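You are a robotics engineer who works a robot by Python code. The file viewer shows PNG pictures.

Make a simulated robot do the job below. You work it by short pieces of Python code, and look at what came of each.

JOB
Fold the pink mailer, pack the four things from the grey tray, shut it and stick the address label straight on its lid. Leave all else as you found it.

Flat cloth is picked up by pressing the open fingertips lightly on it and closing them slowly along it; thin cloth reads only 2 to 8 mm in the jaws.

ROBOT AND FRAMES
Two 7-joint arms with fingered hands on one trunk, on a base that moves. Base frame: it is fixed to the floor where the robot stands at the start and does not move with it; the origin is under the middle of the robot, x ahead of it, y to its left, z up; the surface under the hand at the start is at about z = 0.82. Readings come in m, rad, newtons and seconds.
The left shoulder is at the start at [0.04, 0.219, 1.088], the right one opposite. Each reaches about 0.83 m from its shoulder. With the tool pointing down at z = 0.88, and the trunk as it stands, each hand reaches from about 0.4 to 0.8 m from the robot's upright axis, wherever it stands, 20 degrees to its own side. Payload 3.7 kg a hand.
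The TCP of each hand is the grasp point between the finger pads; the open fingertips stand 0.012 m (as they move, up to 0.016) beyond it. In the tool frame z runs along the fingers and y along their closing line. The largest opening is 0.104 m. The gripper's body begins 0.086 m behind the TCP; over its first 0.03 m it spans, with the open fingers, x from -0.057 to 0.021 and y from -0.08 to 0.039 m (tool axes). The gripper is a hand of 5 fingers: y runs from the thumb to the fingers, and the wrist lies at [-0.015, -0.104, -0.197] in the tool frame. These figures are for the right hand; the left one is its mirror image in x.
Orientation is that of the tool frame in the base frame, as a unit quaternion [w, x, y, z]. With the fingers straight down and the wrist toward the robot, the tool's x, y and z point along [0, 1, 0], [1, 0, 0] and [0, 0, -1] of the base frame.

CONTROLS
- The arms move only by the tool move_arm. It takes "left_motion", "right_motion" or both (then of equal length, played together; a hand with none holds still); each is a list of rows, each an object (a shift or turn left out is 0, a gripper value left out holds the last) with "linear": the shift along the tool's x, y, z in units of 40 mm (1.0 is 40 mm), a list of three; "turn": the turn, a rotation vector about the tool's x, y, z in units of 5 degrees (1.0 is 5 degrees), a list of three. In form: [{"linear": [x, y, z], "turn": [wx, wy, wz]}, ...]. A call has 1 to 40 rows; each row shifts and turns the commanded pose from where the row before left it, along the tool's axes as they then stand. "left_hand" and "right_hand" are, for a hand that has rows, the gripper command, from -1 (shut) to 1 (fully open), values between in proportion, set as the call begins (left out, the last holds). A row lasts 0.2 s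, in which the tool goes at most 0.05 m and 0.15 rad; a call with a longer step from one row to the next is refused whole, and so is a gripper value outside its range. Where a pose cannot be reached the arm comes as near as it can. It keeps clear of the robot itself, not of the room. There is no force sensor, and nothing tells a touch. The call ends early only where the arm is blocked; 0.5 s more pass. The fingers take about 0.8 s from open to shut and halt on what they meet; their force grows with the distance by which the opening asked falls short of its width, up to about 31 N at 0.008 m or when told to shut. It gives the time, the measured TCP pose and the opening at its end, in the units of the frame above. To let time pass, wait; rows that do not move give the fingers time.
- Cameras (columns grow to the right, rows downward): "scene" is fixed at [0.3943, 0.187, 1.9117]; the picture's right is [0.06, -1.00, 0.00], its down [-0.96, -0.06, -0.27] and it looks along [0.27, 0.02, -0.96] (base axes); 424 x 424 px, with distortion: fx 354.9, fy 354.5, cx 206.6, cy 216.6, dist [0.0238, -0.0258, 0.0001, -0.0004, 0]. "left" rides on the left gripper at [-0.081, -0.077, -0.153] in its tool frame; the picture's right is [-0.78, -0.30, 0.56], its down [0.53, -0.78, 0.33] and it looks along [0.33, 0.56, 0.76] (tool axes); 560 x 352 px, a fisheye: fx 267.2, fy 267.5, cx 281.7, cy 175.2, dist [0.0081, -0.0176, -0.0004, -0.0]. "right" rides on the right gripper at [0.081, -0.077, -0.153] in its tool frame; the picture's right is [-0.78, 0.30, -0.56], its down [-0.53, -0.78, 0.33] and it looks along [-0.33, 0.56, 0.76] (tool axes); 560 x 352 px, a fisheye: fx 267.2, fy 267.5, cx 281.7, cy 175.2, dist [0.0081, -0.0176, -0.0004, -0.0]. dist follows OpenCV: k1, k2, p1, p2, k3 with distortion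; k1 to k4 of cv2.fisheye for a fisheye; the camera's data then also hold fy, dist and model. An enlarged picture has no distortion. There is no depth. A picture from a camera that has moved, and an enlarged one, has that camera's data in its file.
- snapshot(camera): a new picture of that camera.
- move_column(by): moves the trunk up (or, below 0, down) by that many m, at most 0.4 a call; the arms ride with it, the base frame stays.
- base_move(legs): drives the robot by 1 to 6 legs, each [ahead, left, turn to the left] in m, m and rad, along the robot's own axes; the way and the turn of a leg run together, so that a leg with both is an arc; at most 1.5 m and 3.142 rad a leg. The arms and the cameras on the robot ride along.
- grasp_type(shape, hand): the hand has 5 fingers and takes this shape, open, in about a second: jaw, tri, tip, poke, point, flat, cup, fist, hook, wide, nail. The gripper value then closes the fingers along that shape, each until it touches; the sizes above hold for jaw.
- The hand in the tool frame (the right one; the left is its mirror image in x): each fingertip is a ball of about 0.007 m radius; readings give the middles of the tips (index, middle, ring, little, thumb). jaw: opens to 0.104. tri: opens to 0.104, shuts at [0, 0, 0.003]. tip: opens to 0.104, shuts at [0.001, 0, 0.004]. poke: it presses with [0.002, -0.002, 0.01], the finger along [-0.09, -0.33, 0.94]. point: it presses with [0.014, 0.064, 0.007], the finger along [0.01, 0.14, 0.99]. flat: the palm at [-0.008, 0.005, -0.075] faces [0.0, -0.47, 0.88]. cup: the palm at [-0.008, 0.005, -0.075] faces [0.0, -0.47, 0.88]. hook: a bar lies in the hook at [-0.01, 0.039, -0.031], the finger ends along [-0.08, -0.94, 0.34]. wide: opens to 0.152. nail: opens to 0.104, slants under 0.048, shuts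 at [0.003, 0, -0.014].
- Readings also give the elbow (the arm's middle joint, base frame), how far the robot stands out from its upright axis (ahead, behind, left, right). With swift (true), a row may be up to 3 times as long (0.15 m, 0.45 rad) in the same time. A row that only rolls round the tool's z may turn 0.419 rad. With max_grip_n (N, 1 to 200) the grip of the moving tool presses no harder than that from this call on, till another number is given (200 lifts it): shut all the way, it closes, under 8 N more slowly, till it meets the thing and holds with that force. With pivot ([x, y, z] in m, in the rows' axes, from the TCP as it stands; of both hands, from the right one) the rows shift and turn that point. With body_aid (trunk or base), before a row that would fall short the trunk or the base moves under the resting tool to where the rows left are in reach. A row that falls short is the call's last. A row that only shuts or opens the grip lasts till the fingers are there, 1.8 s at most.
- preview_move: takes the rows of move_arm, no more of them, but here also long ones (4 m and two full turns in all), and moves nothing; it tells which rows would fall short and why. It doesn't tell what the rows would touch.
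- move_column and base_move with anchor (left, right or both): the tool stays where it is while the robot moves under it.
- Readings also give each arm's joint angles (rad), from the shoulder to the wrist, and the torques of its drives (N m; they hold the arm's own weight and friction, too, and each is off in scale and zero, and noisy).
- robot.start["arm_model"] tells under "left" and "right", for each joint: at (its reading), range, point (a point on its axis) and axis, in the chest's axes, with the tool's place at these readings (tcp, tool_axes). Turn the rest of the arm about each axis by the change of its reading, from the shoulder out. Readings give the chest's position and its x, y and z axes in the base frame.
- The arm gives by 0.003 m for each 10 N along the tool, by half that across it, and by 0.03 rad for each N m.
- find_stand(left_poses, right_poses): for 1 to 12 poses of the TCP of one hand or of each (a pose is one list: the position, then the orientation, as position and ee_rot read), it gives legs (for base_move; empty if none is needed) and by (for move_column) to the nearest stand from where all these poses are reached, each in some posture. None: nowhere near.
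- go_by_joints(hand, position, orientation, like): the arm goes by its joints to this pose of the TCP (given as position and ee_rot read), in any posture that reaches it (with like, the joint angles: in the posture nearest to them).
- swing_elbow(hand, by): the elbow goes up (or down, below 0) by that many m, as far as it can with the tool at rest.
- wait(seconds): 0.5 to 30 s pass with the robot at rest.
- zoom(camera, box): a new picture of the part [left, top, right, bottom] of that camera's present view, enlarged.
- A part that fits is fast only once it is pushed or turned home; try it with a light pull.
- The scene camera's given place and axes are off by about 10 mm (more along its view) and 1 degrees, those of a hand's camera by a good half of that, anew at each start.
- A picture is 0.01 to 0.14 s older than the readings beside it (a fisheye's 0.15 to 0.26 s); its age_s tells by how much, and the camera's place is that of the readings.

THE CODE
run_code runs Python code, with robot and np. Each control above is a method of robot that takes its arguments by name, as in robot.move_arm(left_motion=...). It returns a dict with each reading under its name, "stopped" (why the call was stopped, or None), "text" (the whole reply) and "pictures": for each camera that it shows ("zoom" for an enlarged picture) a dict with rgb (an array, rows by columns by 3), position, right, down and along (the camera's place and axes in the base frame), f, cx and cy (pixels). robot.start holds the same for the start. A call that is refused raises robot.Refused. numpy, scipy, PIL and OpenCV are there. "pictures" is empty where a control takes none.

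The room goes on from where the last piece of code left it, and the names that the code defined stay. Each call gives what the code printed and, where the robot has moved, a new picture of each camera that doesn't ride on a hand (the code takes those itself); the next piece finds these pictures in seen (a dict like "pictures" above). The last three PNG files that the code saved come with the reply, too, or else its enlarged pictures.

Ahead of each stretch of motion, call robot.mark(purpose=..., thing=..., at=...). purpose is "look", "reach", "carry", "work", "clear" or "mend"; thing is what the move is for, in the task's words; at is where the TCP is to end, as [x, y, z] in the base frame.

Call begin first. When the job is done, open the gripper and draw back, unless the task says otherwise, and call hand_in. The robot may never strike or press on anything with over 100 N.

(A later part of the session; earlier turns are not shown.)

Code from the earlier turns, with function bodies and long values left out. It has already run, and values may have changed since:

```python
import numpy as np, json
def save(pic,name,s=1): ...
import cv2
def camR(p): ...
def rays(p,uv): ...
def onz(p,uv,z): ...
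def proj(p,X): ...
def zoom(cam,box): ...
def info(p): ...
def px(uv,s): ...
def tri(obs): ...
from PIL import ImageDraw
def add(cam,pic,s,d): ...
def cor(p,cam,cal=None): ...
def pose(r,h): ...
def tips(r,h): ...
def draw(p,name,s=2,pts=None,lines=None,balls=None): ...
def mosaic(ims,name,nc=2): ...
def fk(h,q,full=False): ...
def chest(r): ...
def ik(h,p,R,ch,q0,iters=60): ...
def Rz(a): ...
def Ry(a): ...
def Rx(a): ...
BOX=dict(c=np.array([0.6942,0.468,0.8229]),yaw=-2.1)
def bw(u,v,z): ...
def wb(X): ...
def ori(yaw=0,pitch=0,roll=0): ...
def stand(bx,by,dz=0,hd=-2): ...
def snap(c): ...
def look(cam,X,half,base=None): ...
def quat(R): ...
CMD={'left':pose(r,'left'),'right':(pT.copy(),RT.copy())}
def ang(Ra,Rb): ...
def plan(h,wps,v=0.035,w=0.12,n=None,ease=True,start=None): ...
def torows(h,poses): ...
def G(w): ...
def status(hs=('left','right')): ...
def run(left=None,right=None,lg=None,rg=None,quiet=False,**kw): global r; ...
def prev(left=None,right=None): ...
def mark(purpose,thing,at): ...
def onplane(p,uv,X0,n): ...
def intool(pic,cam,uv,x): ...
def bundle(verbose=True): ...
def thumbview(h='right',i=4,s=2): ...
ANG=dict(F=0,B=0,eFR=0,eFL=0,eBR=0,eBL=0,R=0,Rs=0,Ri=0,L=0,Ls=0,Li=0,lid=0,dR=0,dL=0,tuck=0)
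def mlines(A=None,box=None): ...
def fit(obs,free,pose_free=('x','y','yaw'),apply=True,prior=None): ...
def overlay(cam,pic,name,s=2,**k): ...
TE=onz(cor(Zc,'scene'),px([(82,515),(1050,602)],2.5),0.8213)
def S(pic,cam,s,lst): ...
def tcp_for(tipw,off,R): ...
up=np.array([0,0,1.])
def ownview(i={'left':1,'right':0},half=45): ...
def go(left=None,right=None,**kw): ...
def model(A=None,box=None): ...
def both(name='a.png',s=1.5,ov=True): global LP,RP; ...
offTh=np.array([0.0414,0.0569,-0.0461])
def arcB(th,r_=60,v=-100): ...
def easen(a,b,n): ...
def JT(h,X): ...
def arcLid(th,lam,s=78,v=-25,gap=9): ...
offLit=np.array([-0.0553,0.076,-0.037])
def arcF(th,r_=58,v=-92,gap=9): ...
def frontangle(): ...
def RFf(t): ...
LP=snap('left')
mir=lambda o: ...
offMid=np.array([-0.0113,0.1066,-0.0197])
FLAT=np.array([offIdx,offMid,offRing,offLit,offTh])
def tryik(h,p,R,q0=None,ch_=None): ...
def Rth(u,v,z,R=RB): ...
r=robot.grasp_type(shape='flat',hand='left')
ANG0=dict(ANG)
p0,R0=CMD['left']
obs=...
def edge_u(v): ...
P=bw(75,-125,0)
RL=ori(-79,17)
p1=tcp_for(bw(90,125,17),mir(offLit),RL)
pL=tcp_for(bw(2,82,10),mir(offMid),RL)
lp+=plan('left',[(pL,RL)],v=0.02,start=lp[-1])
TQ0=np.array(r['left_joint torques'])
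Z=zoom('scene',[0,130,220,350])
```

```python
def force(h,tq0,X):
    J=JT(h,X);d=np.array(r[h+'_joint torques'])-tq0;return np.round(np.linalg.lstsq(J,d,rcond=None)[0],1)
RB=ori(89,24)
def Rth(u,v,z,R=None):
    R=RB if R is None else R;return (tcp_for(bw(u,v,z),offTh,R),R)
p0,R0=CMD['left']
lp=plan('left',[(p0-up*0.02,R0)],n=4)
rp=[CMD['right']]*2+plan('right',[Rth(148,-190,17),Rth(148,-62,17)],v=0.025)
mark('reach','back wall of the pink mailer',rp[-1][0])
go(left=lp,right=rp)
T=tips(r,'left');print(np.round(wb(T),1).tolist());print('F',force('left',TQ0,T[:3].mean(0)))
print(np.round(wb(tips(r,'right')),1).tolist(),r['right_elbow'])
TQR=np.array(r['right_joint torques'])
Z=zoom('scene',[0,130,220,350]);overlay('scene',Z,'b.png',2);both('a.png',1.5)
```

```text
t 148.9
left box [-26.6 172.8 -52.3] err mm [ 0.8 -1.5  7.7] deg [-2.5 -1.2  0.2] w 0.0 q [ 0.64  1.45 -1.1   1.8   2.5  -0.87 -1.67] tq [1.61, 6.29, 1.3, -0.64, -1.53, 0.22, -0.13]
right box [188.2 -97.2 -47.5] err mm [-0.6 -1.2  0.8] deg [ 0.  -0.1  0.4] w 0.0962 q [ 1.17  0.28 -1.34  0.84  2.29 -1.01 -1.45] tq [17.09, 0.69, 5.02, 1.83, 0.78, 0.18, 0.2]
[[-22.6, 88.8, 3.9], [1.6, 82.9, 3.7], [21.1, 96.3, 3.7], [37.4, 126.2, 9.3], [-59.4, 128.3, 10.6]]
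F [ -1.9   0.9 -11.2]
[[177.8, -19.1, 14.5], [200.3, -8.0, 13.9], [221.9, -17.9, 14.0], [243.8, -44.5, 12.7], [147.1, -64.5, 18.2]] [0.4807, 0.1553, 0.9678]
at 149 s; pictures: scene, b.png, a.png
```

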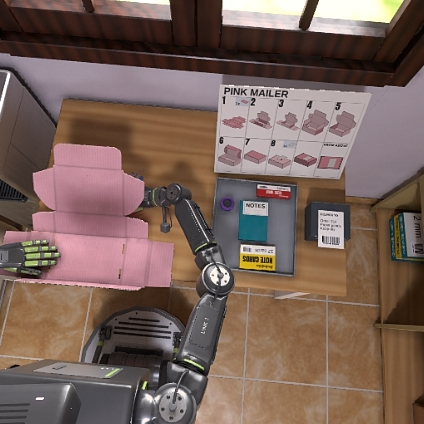

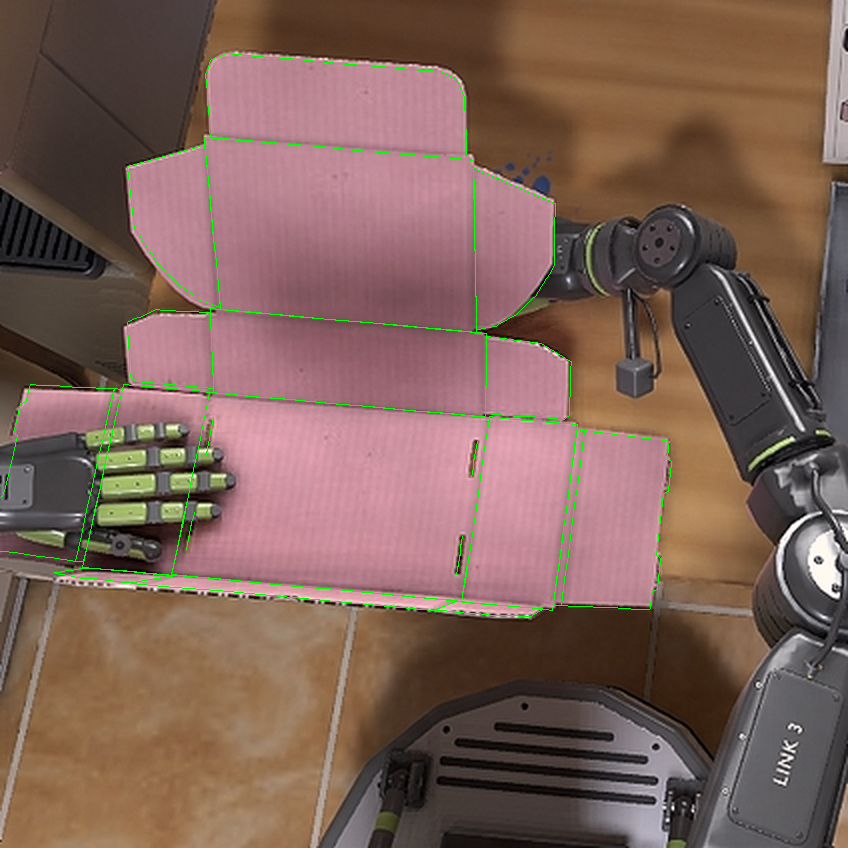

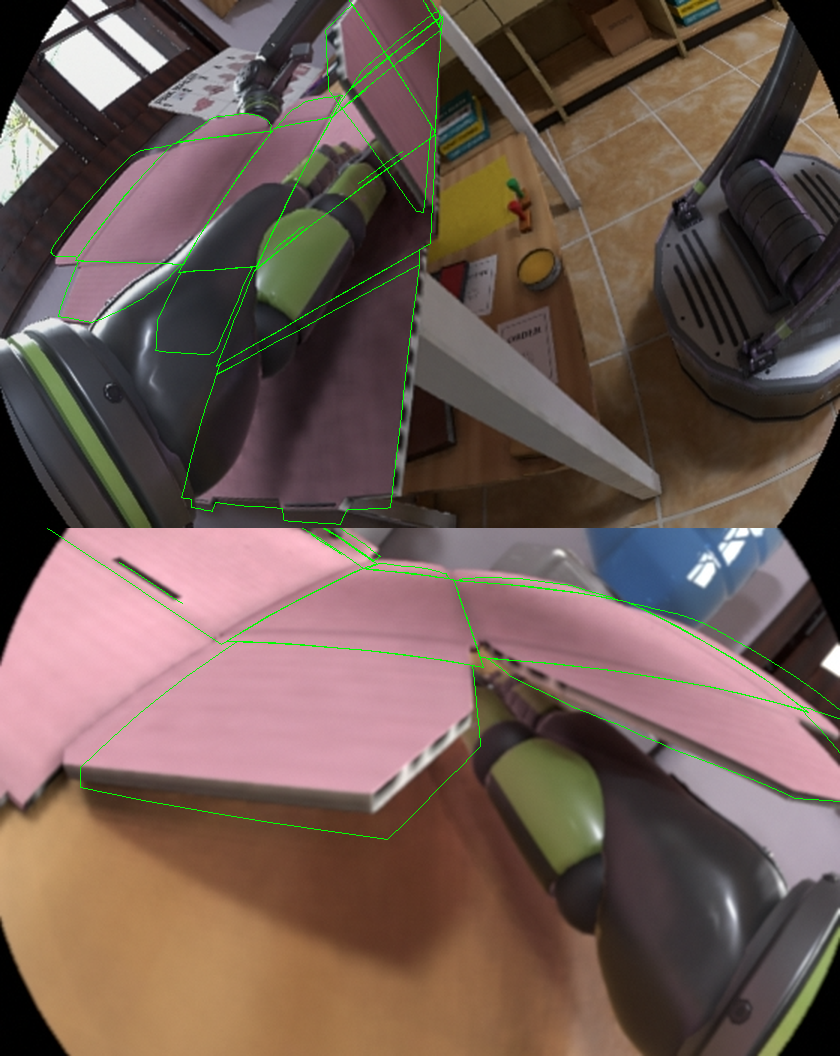

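```python
p0,R0=CMD['left'];R1=ori(-79,11)
lp=plan('left',[(p0-up*0.004,R1)],n=3)
ths=easen(40,148,16)
rp=[CMD['right']]*2+plan('right',[(tcp_for(arcB(38,68,-52),offTh,RB),RB)],n=2)+[(tcp_for(arcB(t,np.interp(t,[40,70],[68,64]),np.interp(t,[40,60],[-52,-47])),offTh,RB),RB) for t in ths]
mark('work','back wall of the pink mailer',rp[-1][0])
go(left=lp,right=rp)
T=tips(r,'left');print(np.round(wb(T),1).tolist());print('F',force('left',TQ0,T[:3].mean(0)))
T=wb(tips(r,'right'));print(np.round(T,1).tolist(),r['right_elbow'])
d=T[4,[0,2]]-[75,0];ANG['B']=np.degrees(np.arctan2(d[1],d[0])+np.arcsin(9/np.linalg.norm(d)));ANG['lid']=3;print(ANG['B'])
Z=zoom('scene',[0,170,200,370]);overlay('scene',Z,'b.png',2);both('a.png',2)
```

```text
t 153.4
left box [-24.4 173.  -46.7] err mm [ 3.  -1.2 17.3] deg [-5.5 -2.8  0.2] w 0.0958 q [ 0.66  1.46 -1.09  1.84  2.41 -0.86 -1.59] tq [-3.43, 4.2, -3.2, -1.93, -3.96, 0.71, -0.13]
right box [ 64.4 -83.1 -18.6] err mm [-1.9 -2.1  5.1] deg [0.7 0.6 0.1] w 0.0962 q [ 1.19  0.6  -1.5   1.61  2.14 -0.62 -1.05] tq [11.08, -0.3, 3.2, 2.63, -0.19, -0.76, -0.27]
[[-20.0, 86.8, 5.1], [3.4, 80.6, 4.2], [23.2, 95.4, 5.5], [39.7, 123.8, 11.4], [-57.5, 125.3, 13.6]]
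F [  2.1  -4.8 -27.6]
[[55.2, -5.7, 44.4], [77.7, 5.3, 43.7], [99.3, -4.8, 43.4], [119.5, -31.8, 41.3], [28.6, -49.5, 49.6]] [0.4437, 0.0631, 0.9882]
140.72482723225087
at 153 s; pictures: scene, b.png, a.png
```

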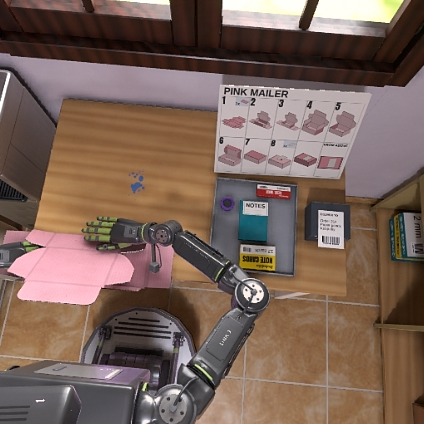

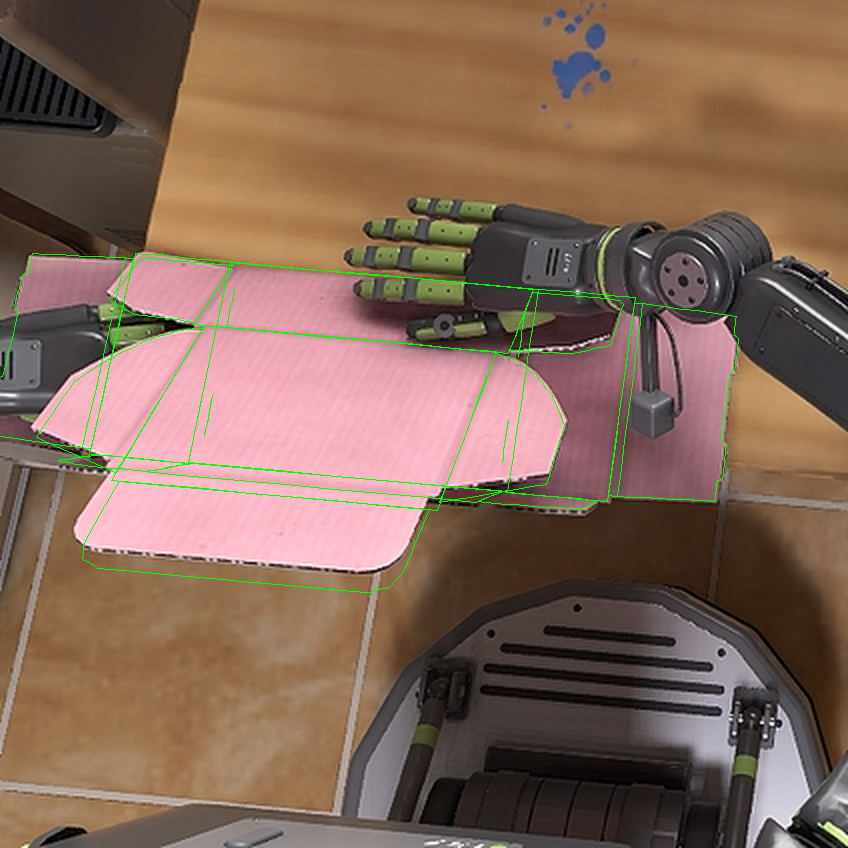

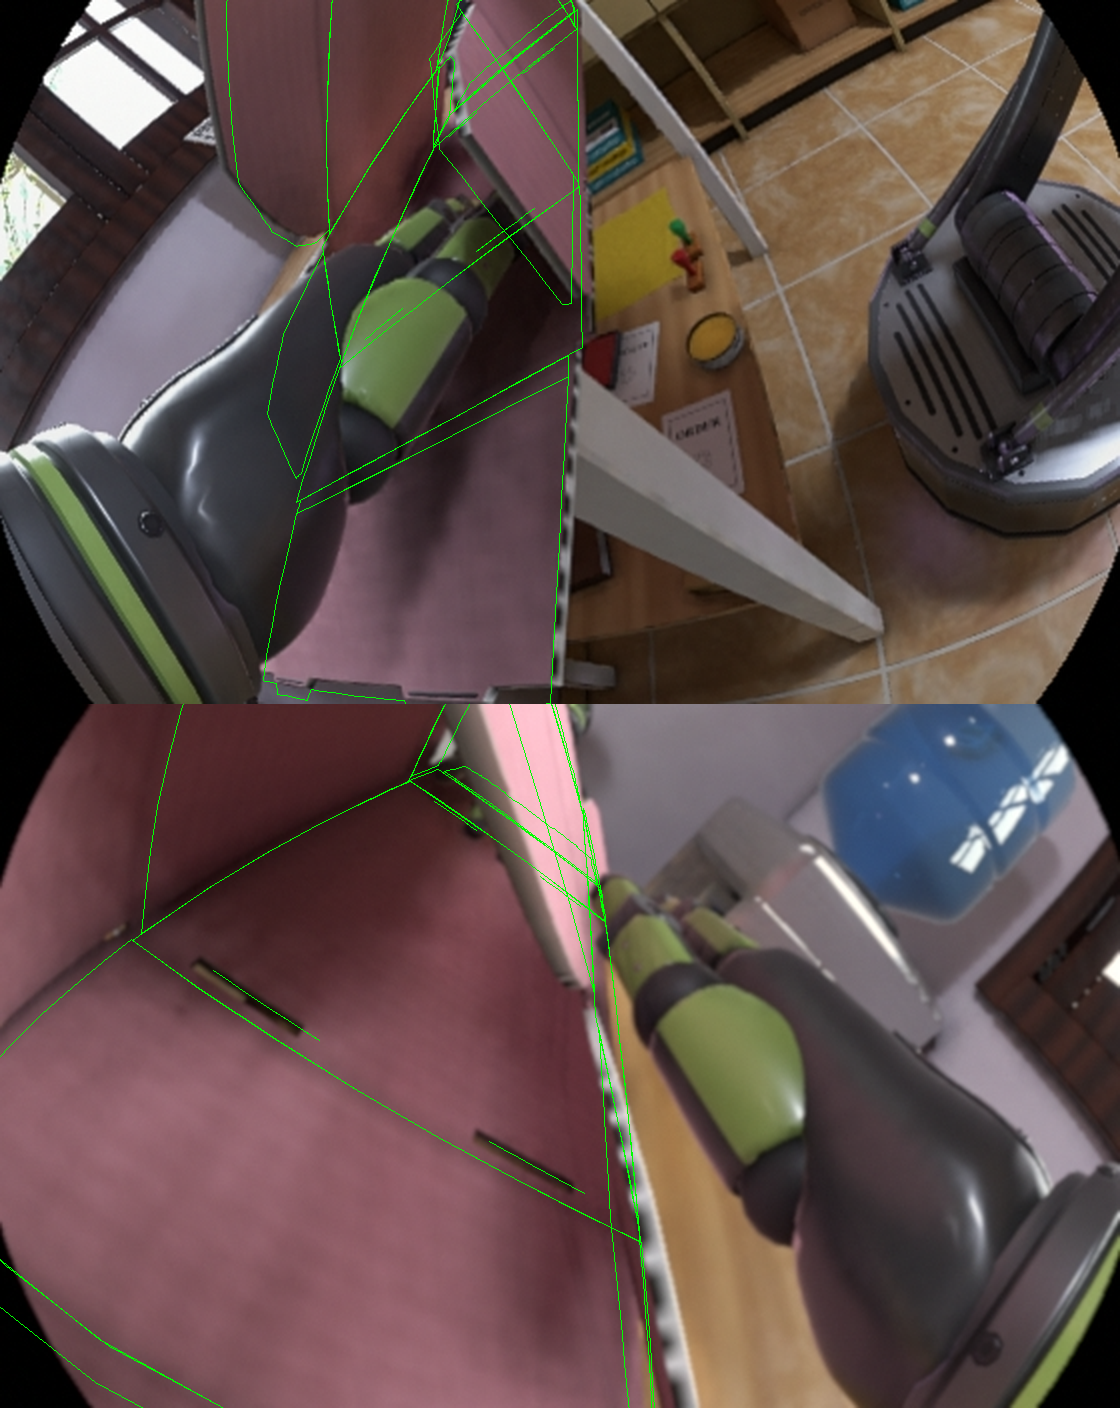

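```python
fH=np.array([0,0.883,0.469]);nH=np.array([0,-0.469,0.883]);xH=np.array([1.,0,0])
def hf(x,f,n): return (x*xH+f*fH+n*nH)/1000
MCP=[hf(8,-15,-79),hf(-10,-13,-79),hf(-28,-18,-79),hf(-45,-33,-79)];FL=[0.0905,0.0995,0.095,0.0848]
JAWO=np.array([[0.006,0.059,0.003],[-0.011,0.059,0.004],[-0.028,0.06,0],[-0.043,0.057,-0.019],[0,-0.06,0.002]])
JAWC=np.array([[0.006,0.007,0.004],[-0.011,0.007,0.004],[-0.027,0.008,0],[-0.042,0.01,-0.012],[0,-0.008,0.003]])
def JAW(w): k=w/0.104;return JAWO*k+JAWC*(1-k)
from scipy.optimize import brentq
def arcpts(a,b,L,bul,n=9):
    c=np.linalg.norm(b-a);t=(b-a)/c;s=np.linspace(0,1,n)
    if L<=c*1.003: return a+np.outer(s,b-a)
    al=brentq(lambda x:np.sin(x)/x-c/L,1e-3,3.1);Rr=L/2/al;m=bul-t*(bul@t);m/=np.linalg.norm(m)
    ph=(2*s-1)*al;return (a+b)/2+np.outer(Rr*np.sin(ph),t)+np.outer(Rr*(np.cos(ph)-np.cos(al)),m)
def handballs(T,h='right'):
    """T: fingertips in right-hand tool frame -> centres, radii, names"""
    P=[];Rr=[];N=[]
    for i,nm in enumerate(['idx','mid','ring','lit']):
        d=T[i]-MCP[i];bul=np.cross(d,xH)*-1
        A=arcpts(MCP[i],T[i],FL[i],bul);P+=list(A);Rr+=list(np.interp(np.arange(9),[0,4,8],[0.010,0.009,0.007]));N+=[nm]*8+[nm+'T']
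    flat=T[4][0]>0.025
    A=arcpts(hf(16,-85,-74),T[4],0.117 if flat else 0.118,np.array([1,-0.3,0.]) if flat else np.array([0.25,-1,0.]),11)
    P+=list(A);Rr+=list(np.interp(np.arange(11),[0,4,6,10],[0.015,0.014,0.010,0.007]));N+=['th']*10+['thT']
    for x in(-36,-17,2):
        for f in(-30,-50,-70,-90,-110): P.append(hf(x*0.9 if f<-80 else x,f,np.interp(f,[-110,-30],[-94,-84])));Rr.append(np.interp(f,[-110,-30],[0.022,0.016]));N.append('palm')
    P+=[hf(-14,-135,-105),np.array([-0.015,-0.104,-0.197]),np.array([0.084,-0.082,-0.160])];Rr+=[0.034,0.045,0.019];N+=['ringW','wrist','cam']
    for k in(0.4,0.7): P.append(hf(-14,-140,-105)*(1-k)+k*np.array([0.084,-0.082,-0.160]));Rr.append(0.008);N.append('stalk')
    P=np.array(P)
    if h=='left': P=P*[-1,1,1]
    return P,np.array(Rr),N
def polydist(X,Pg):
    n=np.cross(Pg[1]-Pg[0],Pg[-1]-Pg[0]);n/=np.linalg.norm(n);a=Pg;b=np.roll(Pg,-1,0);e=b-a
    D=X[:,None]-a[None];t=np.clip((D*e).sum(2)/(e*e).sum(1),0,1);de=np.linalg.norm(D-t[...,None]*e,axis=2).min(1)
    e1=e[0]/np.linalg.norm(e[0]);e2=np.cross(n,e1);Q=np.c_[(Pg-Pg[0])@e1,(Pg-Pg[0])@e2].astype(np.float32)*1000
    ins=np.array([cv2.pointPolygonTest(Q,(float((x-Pg[0])@e1*1000),float((x-Pg[0])@e2*1000)),False)>=0 for x in X])
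    return np.where(ins,np.abs((X-Pg[0])@n),de)
def clear(h,ps,T,A=None,box=None,thr=12,skip=()):
    P,Rr,N=handballs(T,h);X=ps[0]+P@ps[1].T;M=model(A,box);out=[]
    for k,Pg in M.items():
        if k.startswith('slot') or k in skip: continue
        d=(polydist(X,Pg)-Rr)*1000-1;i=d.argmin()
        if d[i]<thr: out.append((round(d[i]),k,N[i]))
    return ' '.join('%s/%s:%d'%(k,n_,d) for d,k,n_ in sorted(out))
def drawhand(pic,cam,name,s,hs=('left','right')):
    p=cor(pic,cam);im=draw(p,name,s,lines=mlines());d=ImageDraw.Draw(im)
    for h in hs:
        T=np.array(r[h+'_fingertips'])*([-1,1,1] if h=='left' else 1);P,Rr,N=handballs(T,h);q,R=pose(r,h);X=q+P@R.T
        for x,rr in zip(X,Rr):
            w=x-p['position']
            if w@p['along']<0.03: continue
            a=np.cross(w,[0.3,0.2,1]);a/=np.linalg.norm(a);u0,u1=(proj(p,np.array([x,x+a*rr]))+0.5)*s-0.5;k=np.linalg.norm(u1-u0);d.ellipse([u0[0]-k,u0[1]-k,u0[0]+k,u0[1]+k],outline=(255,255,0))
    im.save(name);return im
import cv2
Z3=zoom('scene',[70,190,200,320]);drawhand(Z3,'scene','a.png',2.2)
drawhand(LP,'left','b.png',2,hs=('left',))
```

```text
at 153 s; pictures: a.png, b.png
```

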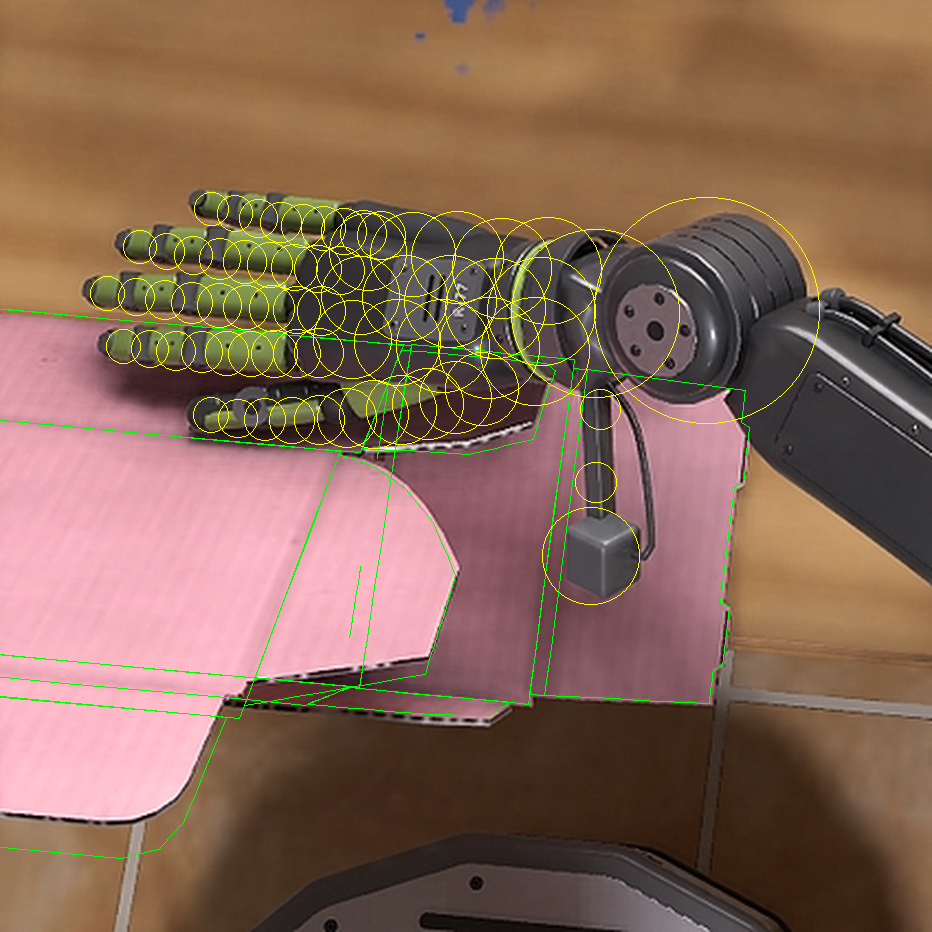

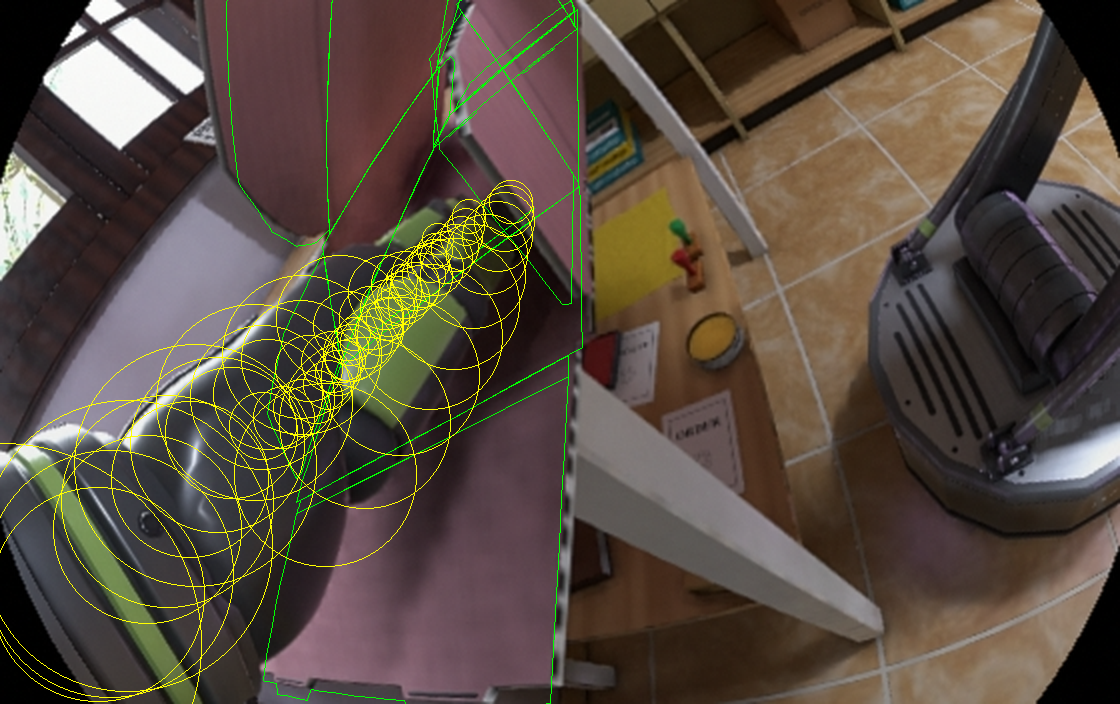

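```python
_hb=handballs
def handballs(T,h='right'):
    P,Rr,N=_hb(T,'right');E=np.array([hf(x,f,-74) for x in(-30,-12,4) for f in(-85,-105)])
    P=np.r_[P,E];Rr=np.r_[Rr,[0.016]*6];N=N+['heel']*6
    if h=='left':P=P*[-1,1,1]
    return P,Rr,N
rp=[(tcp_for(arcB(t,np.interp(t,[148,169],[64,60]),-47),offTh,RB),RB) for t in easen(148,169,5)]
mark('work','back wall of the pink mailer',rp[-1][0])
go(right=rp)
T=tips(r,'left');print(np.round(wb(T),1).tolist());print('F',force('left',TQ0,T[:3].mean(0)))
T=wb(tips(r,'right'));print(np.round(T,1).tolist(),r['right_elbow'])
d=T[4,[0,2]]-[75,0];ANG['B']=np.degrees(np.arctan2(d[1],d[0])+np.arcsin(9/np.linalg.norm(d)));ANG['lid']=0;print(ANG['B'])
Z=zoom('scene',[0,170,200,370]);overlay('scene',Z,'b.png',2);both('a.png',2)
```

```text
t 154.9
left box [-24.7 172.9 -46.3] err mm [ 2.7 -1.3 17.7] deg [-5.5 -2.8  0.1] w 0.0958 q [ 0.66  1.45 -1.09  1.84  2.41 -0.85 -1.59] tq [-3.41, 4.57, -2.52, -1.58, -3.95, 0.63, -0.18]
right box [ 57.8 -82.1 -29.1] err mm [-0.8 -1.1 15.9] deg [ 1.8  1.8 -0.4] w 0.0962 q [ 1.14  0.6  -1.48  1.6   2.14 -0.62 -1.07] tq [4.18, 0.39, -4.3, 1.12, -2.47, -2.31, -1.24]
[[-21.3, 87.2, 3.9], [3.3, 81.8, 3.2], [23.3, 94.3, 5.0], [39.3, 122.8, 12.8], [-58.0, 125.2, 14.0]]
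F [  1.1  -3.9 -25.9]
[[50.6, -5.9, 35.5], [73.3, 5.1, 34.5], [94.7, -5.2, 33.6], [115.1, -31.1, 31.2], [23.2, -49.1, 43.4]] [0.4373, 0.0657, 0.9759]
147.69151074043344
at 155 s; pictures: scene, b.png, a.png
```

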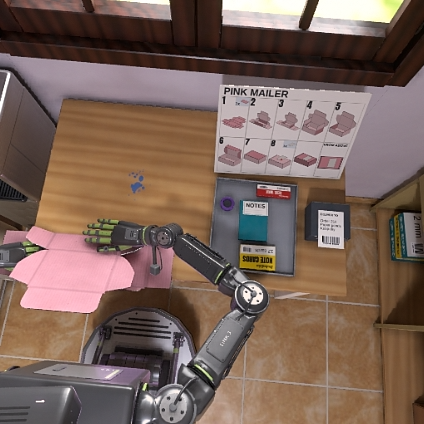

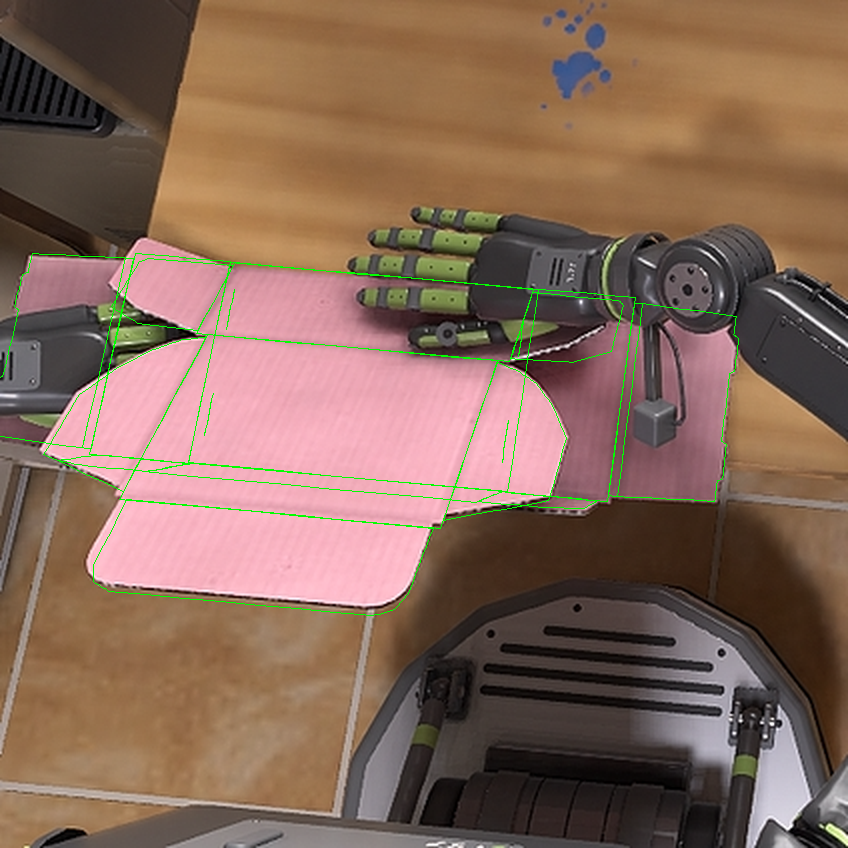

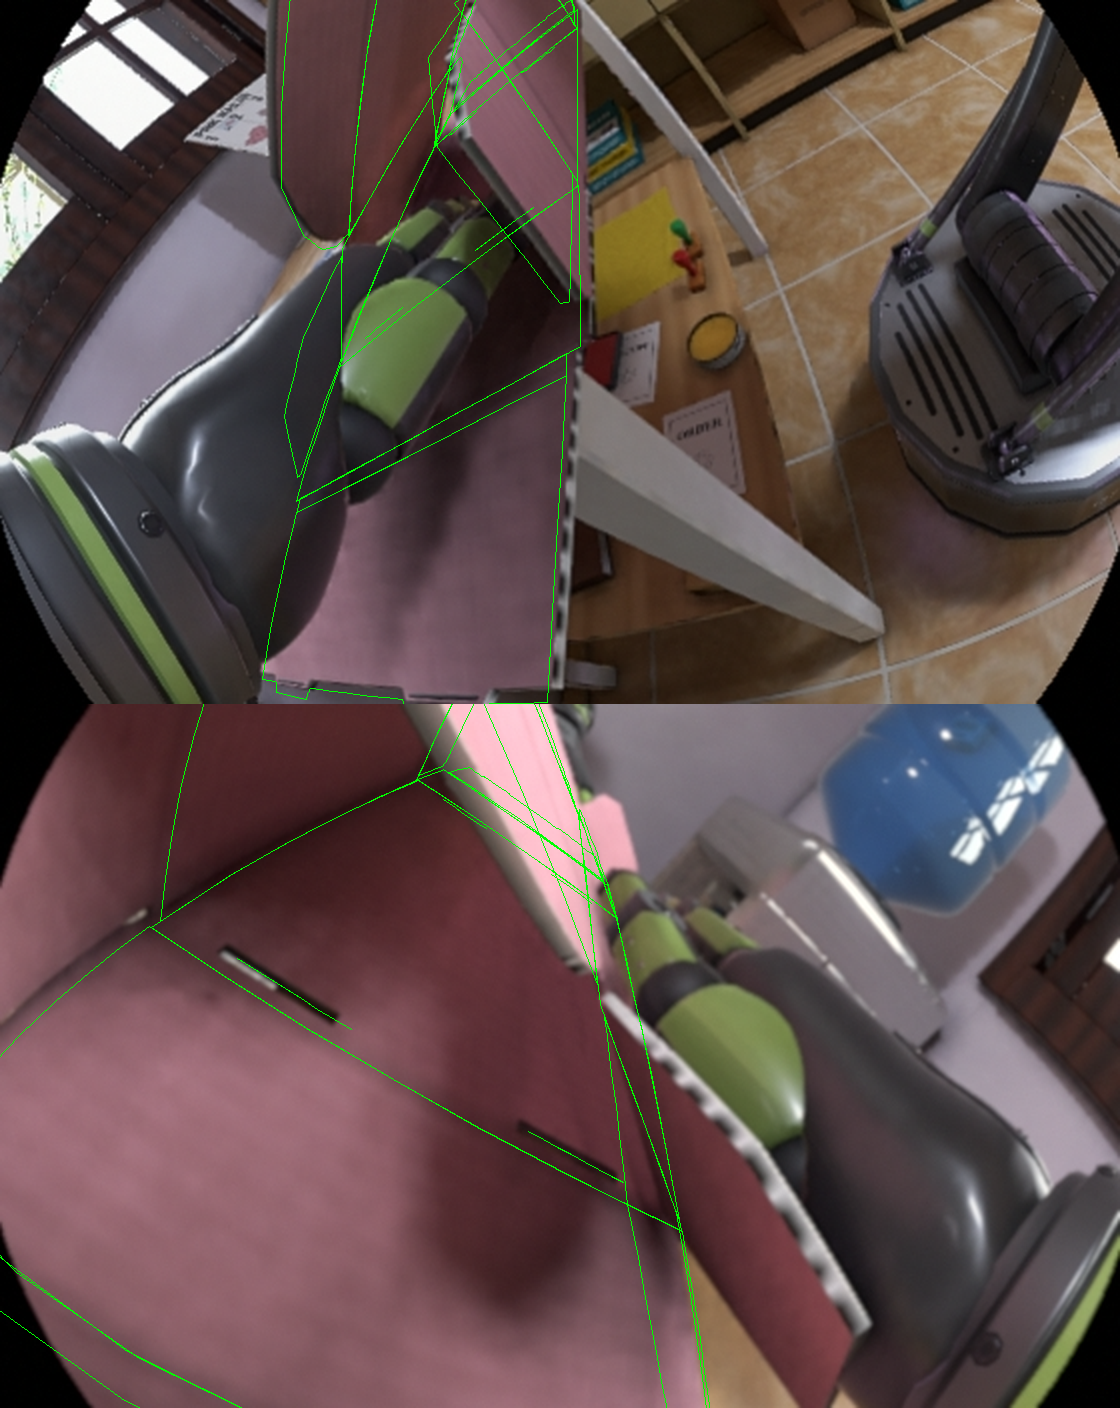

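```python
def wrench(h,dt,X):
    c,C=chest(r);x,Xr,P,A=fk(h,r[h+'_joint angles'],True);P=P@C.T+c;A=A@C.T;Rb=Rz(BOX['yaw'])
    J=np.c_[np.cross(A,X-P)@Rb,A@Rb];w=np.array([0.4,0.4,0.4,0.6,2,2,2])
    return np.round(np.linalg.lstsq(J*w[:,None],dt*w,rcond=None)[0],2)
dt=np.array(r['right_joint torques'])-np.array([11.08,-0.3,3.2,2.63,-0.19,-0.76,-0.27])
print(wrench('right',dt,tips(r,'right')[4]))
z=look('right',bw(72,-150,5),70,RP);draw(z,'a.png',2)
z=zoom('scene',[15,215,75,275]);draw(z,'b.png',2)
```

```text
[ -2.4    0.75 -17.46   0.7   -0.05   0.16]
at 155 s; pictures: a.png, b.png
```

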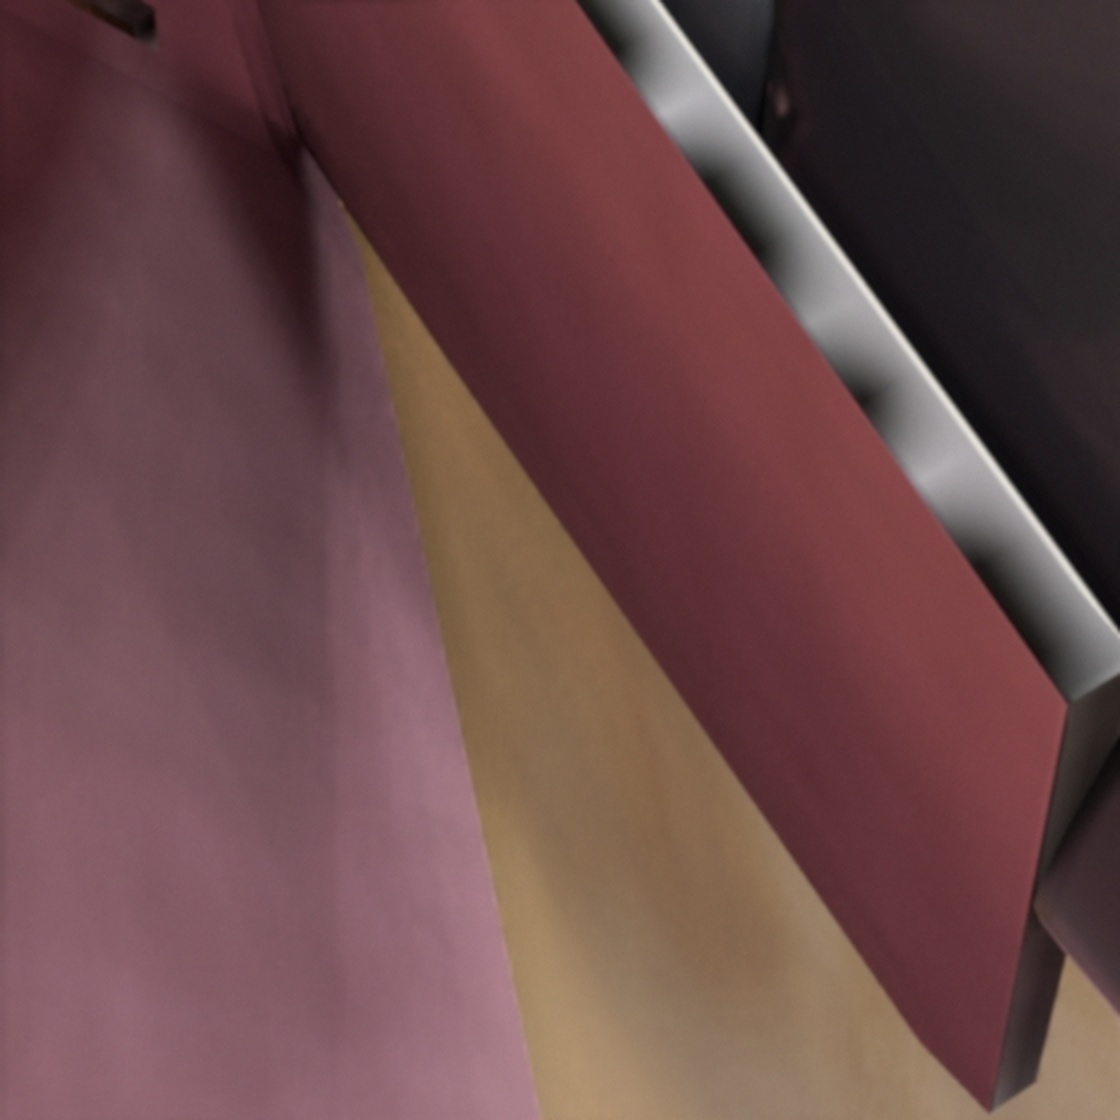

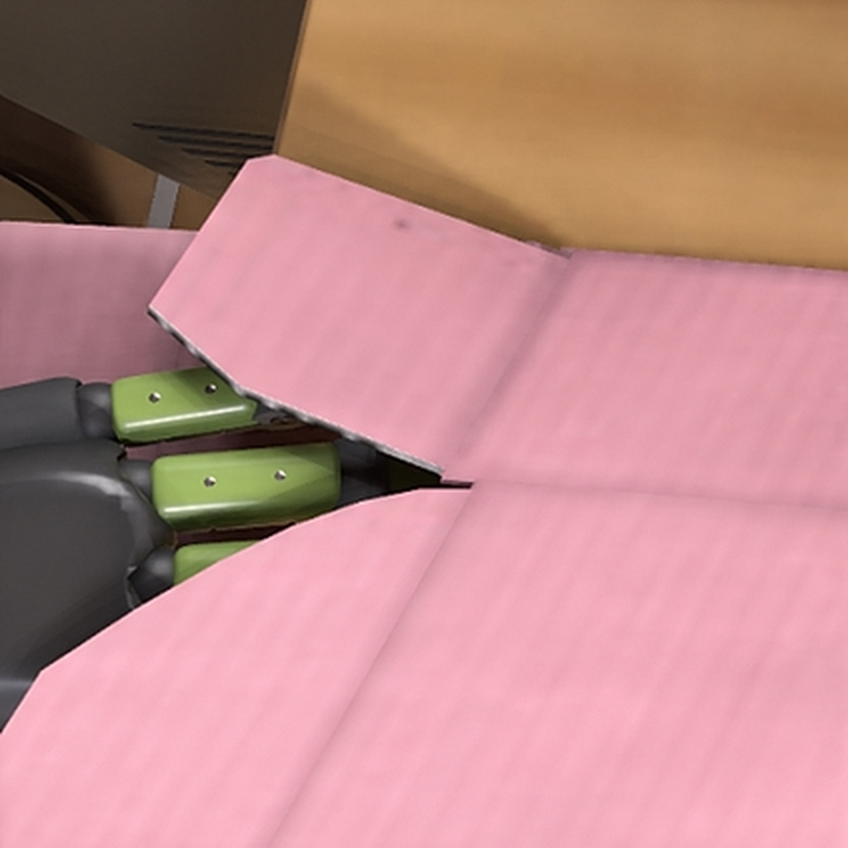

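```python
ths=easen(169,62,11)
rp=[(tcp_for(arcB(t,np.interp(t,[100,169],[60,60]),np.interp(t,[62,100,169],[-150,-70,-47]))+Rz(BOX['yaw'])@np.array([np.interp(t,[62,95],[0.02,0]),0,0]),offTh,RB),RB) for t in ths]
mark('clear','back wall of the pink mailer',rp[-1][0])
go(right=rp)
T=tips(r,'left');print(np.round(wb(T),1).tolist());print('F',force('left',TQ0,T[:3].mean(0)))
T=wb(tips(r,'right'));print(np.round(T,1).tolist(),r['right_elbow'])
ANG['B']=76;ANG['lid']=0
Z=zoom('scene',[0,170,200,370]);overlay('scene',Z,'b.png',2.5);both('a.png',2)
```

```text
t 158.3
left box [-24.2 173.  -46.6] err mm [ 3.2 -1.2 17.4] deg [-5.4 -2.8 -0. ] w 0.0001 q [ 0.66  1.45 -1.09  1.84  2.41 -0.86 -1.59] tq [-3.58, 4.54, -2.95, -1.87, -3.94, 0.69, -0.21]
right box [ 171.3 -183.2  -17.5] err mm [-0.6  0.7 -1. ] deg [-0.1 -0.2  0.4] w 0.0962 q [ 1.18  0.53 -1.32  1.05  2.32 -1.07 -1.43] tq [16.54, 1.53, 5.84, 1.59, 0.86, 0.23, 0.21]
[[-21.3, 86.5, 4.2], [3.2, 79.7, 4.0], [22.8, 95.0, 5.4], [39.6, 122.7, 12.4], [-57.6, 125.3, 13.6]]
F [  1.3  -4.1 -27.1]
[[160.8, -105.1, 44.3], [183.4, -93.9, 43.7], [205.0, -103.9, 43.9], [225.7, -129.5, 43.1], [130.9, -150.2, 48.8]] [0.4514, 0.0814, 0.9838]
at 158 s; pictures: scene, b.png, a.png
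```

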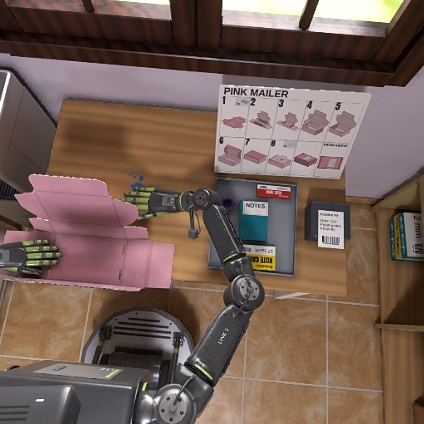

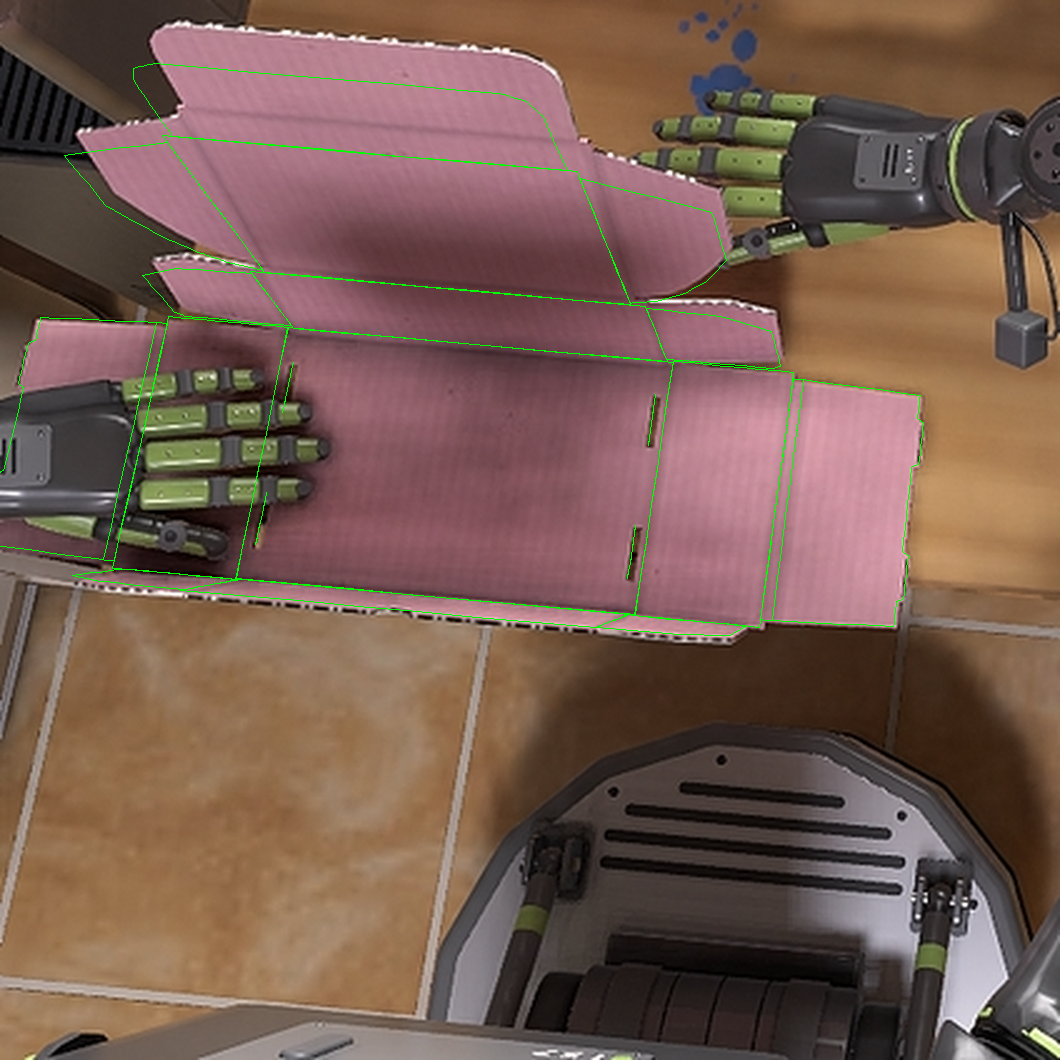

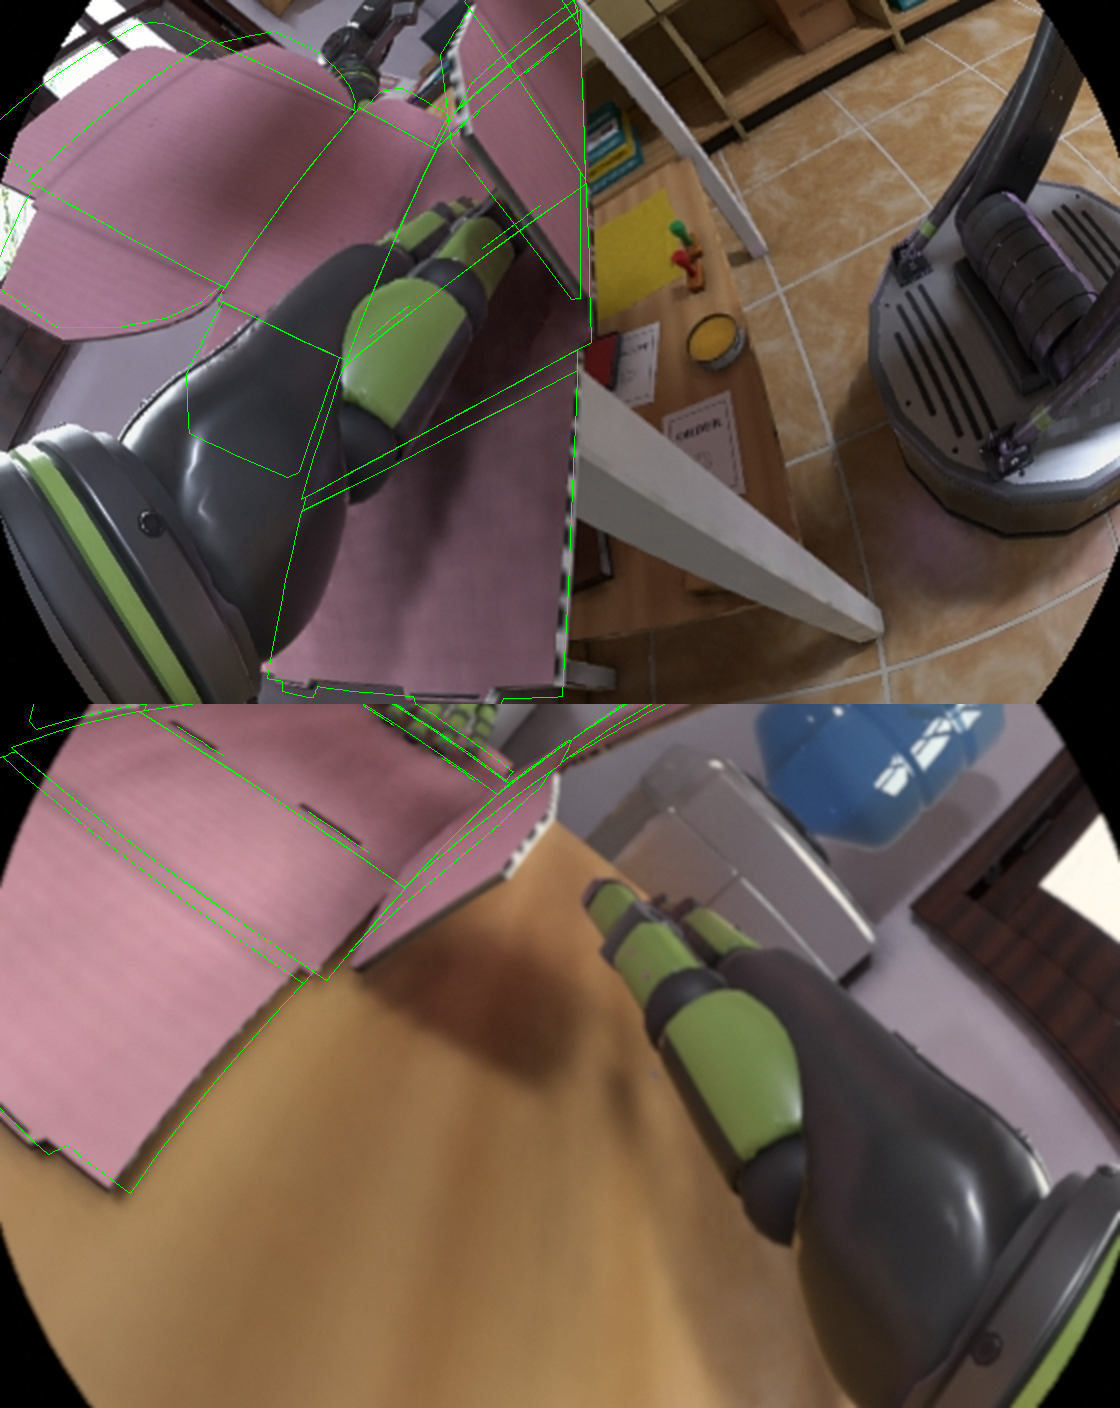

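```python
obs=S(Z,'scene',2.5,[((632,302),'lid',0),((588,141),'lid',1),((177,107),'lid',2),((264,270),'lid',3),((921,396),'Ri',10),((895,627),'Ri',1),((656,397),'slotRf',0),((650,446),'slotRf',1),((637,528),'slotRn',1),((631,579),'slotRn',0),((293,366),'slotLf',0),((257,547),'slotLn',0),((38,320),'Li',10),((722,190),'dR',5),((78,131),'dL',5),((777,312),'eBR',3),((153,261),'eBL',3)])
obs+=S(RP,'right',2,[((112,484),'Ri',10),((510,174),'eBR',3),((355,264),'eBR',2),((362,141),'slotRf',0),((302,101),'slotRf',1)])+S(LP,'left',2,[((566,696),'Li',1),((266,668),'Li',10),((222,290),'lid',3),((357,106),'lid',0),((466,130),'eFL',3),((580,296),'eFL',2)])
fit(obs,['B','lid','eBR','eBL','F','eFL'],pose_free=('x','y','yaw'))
print([round(edge_u(v)) for v in(117,90,0,-117,-230)])
overlay('scene',Z,'b.png',2);both('a.png',1.5)
```

```text
{'B': 73.8, 'lid': -4.9, 'eBR': -7.7, 'eBL': -8.1, 'F': 78.0, 'eFL': -0.3} {'c': array([0.5449, 0.5579, 0.8233]), 'yaw': np.float64(-1.823372001366359)} rms 2.03
[-40, -40, -40, -40, -40]
at 158 s; pictures: b.png, a.png
```

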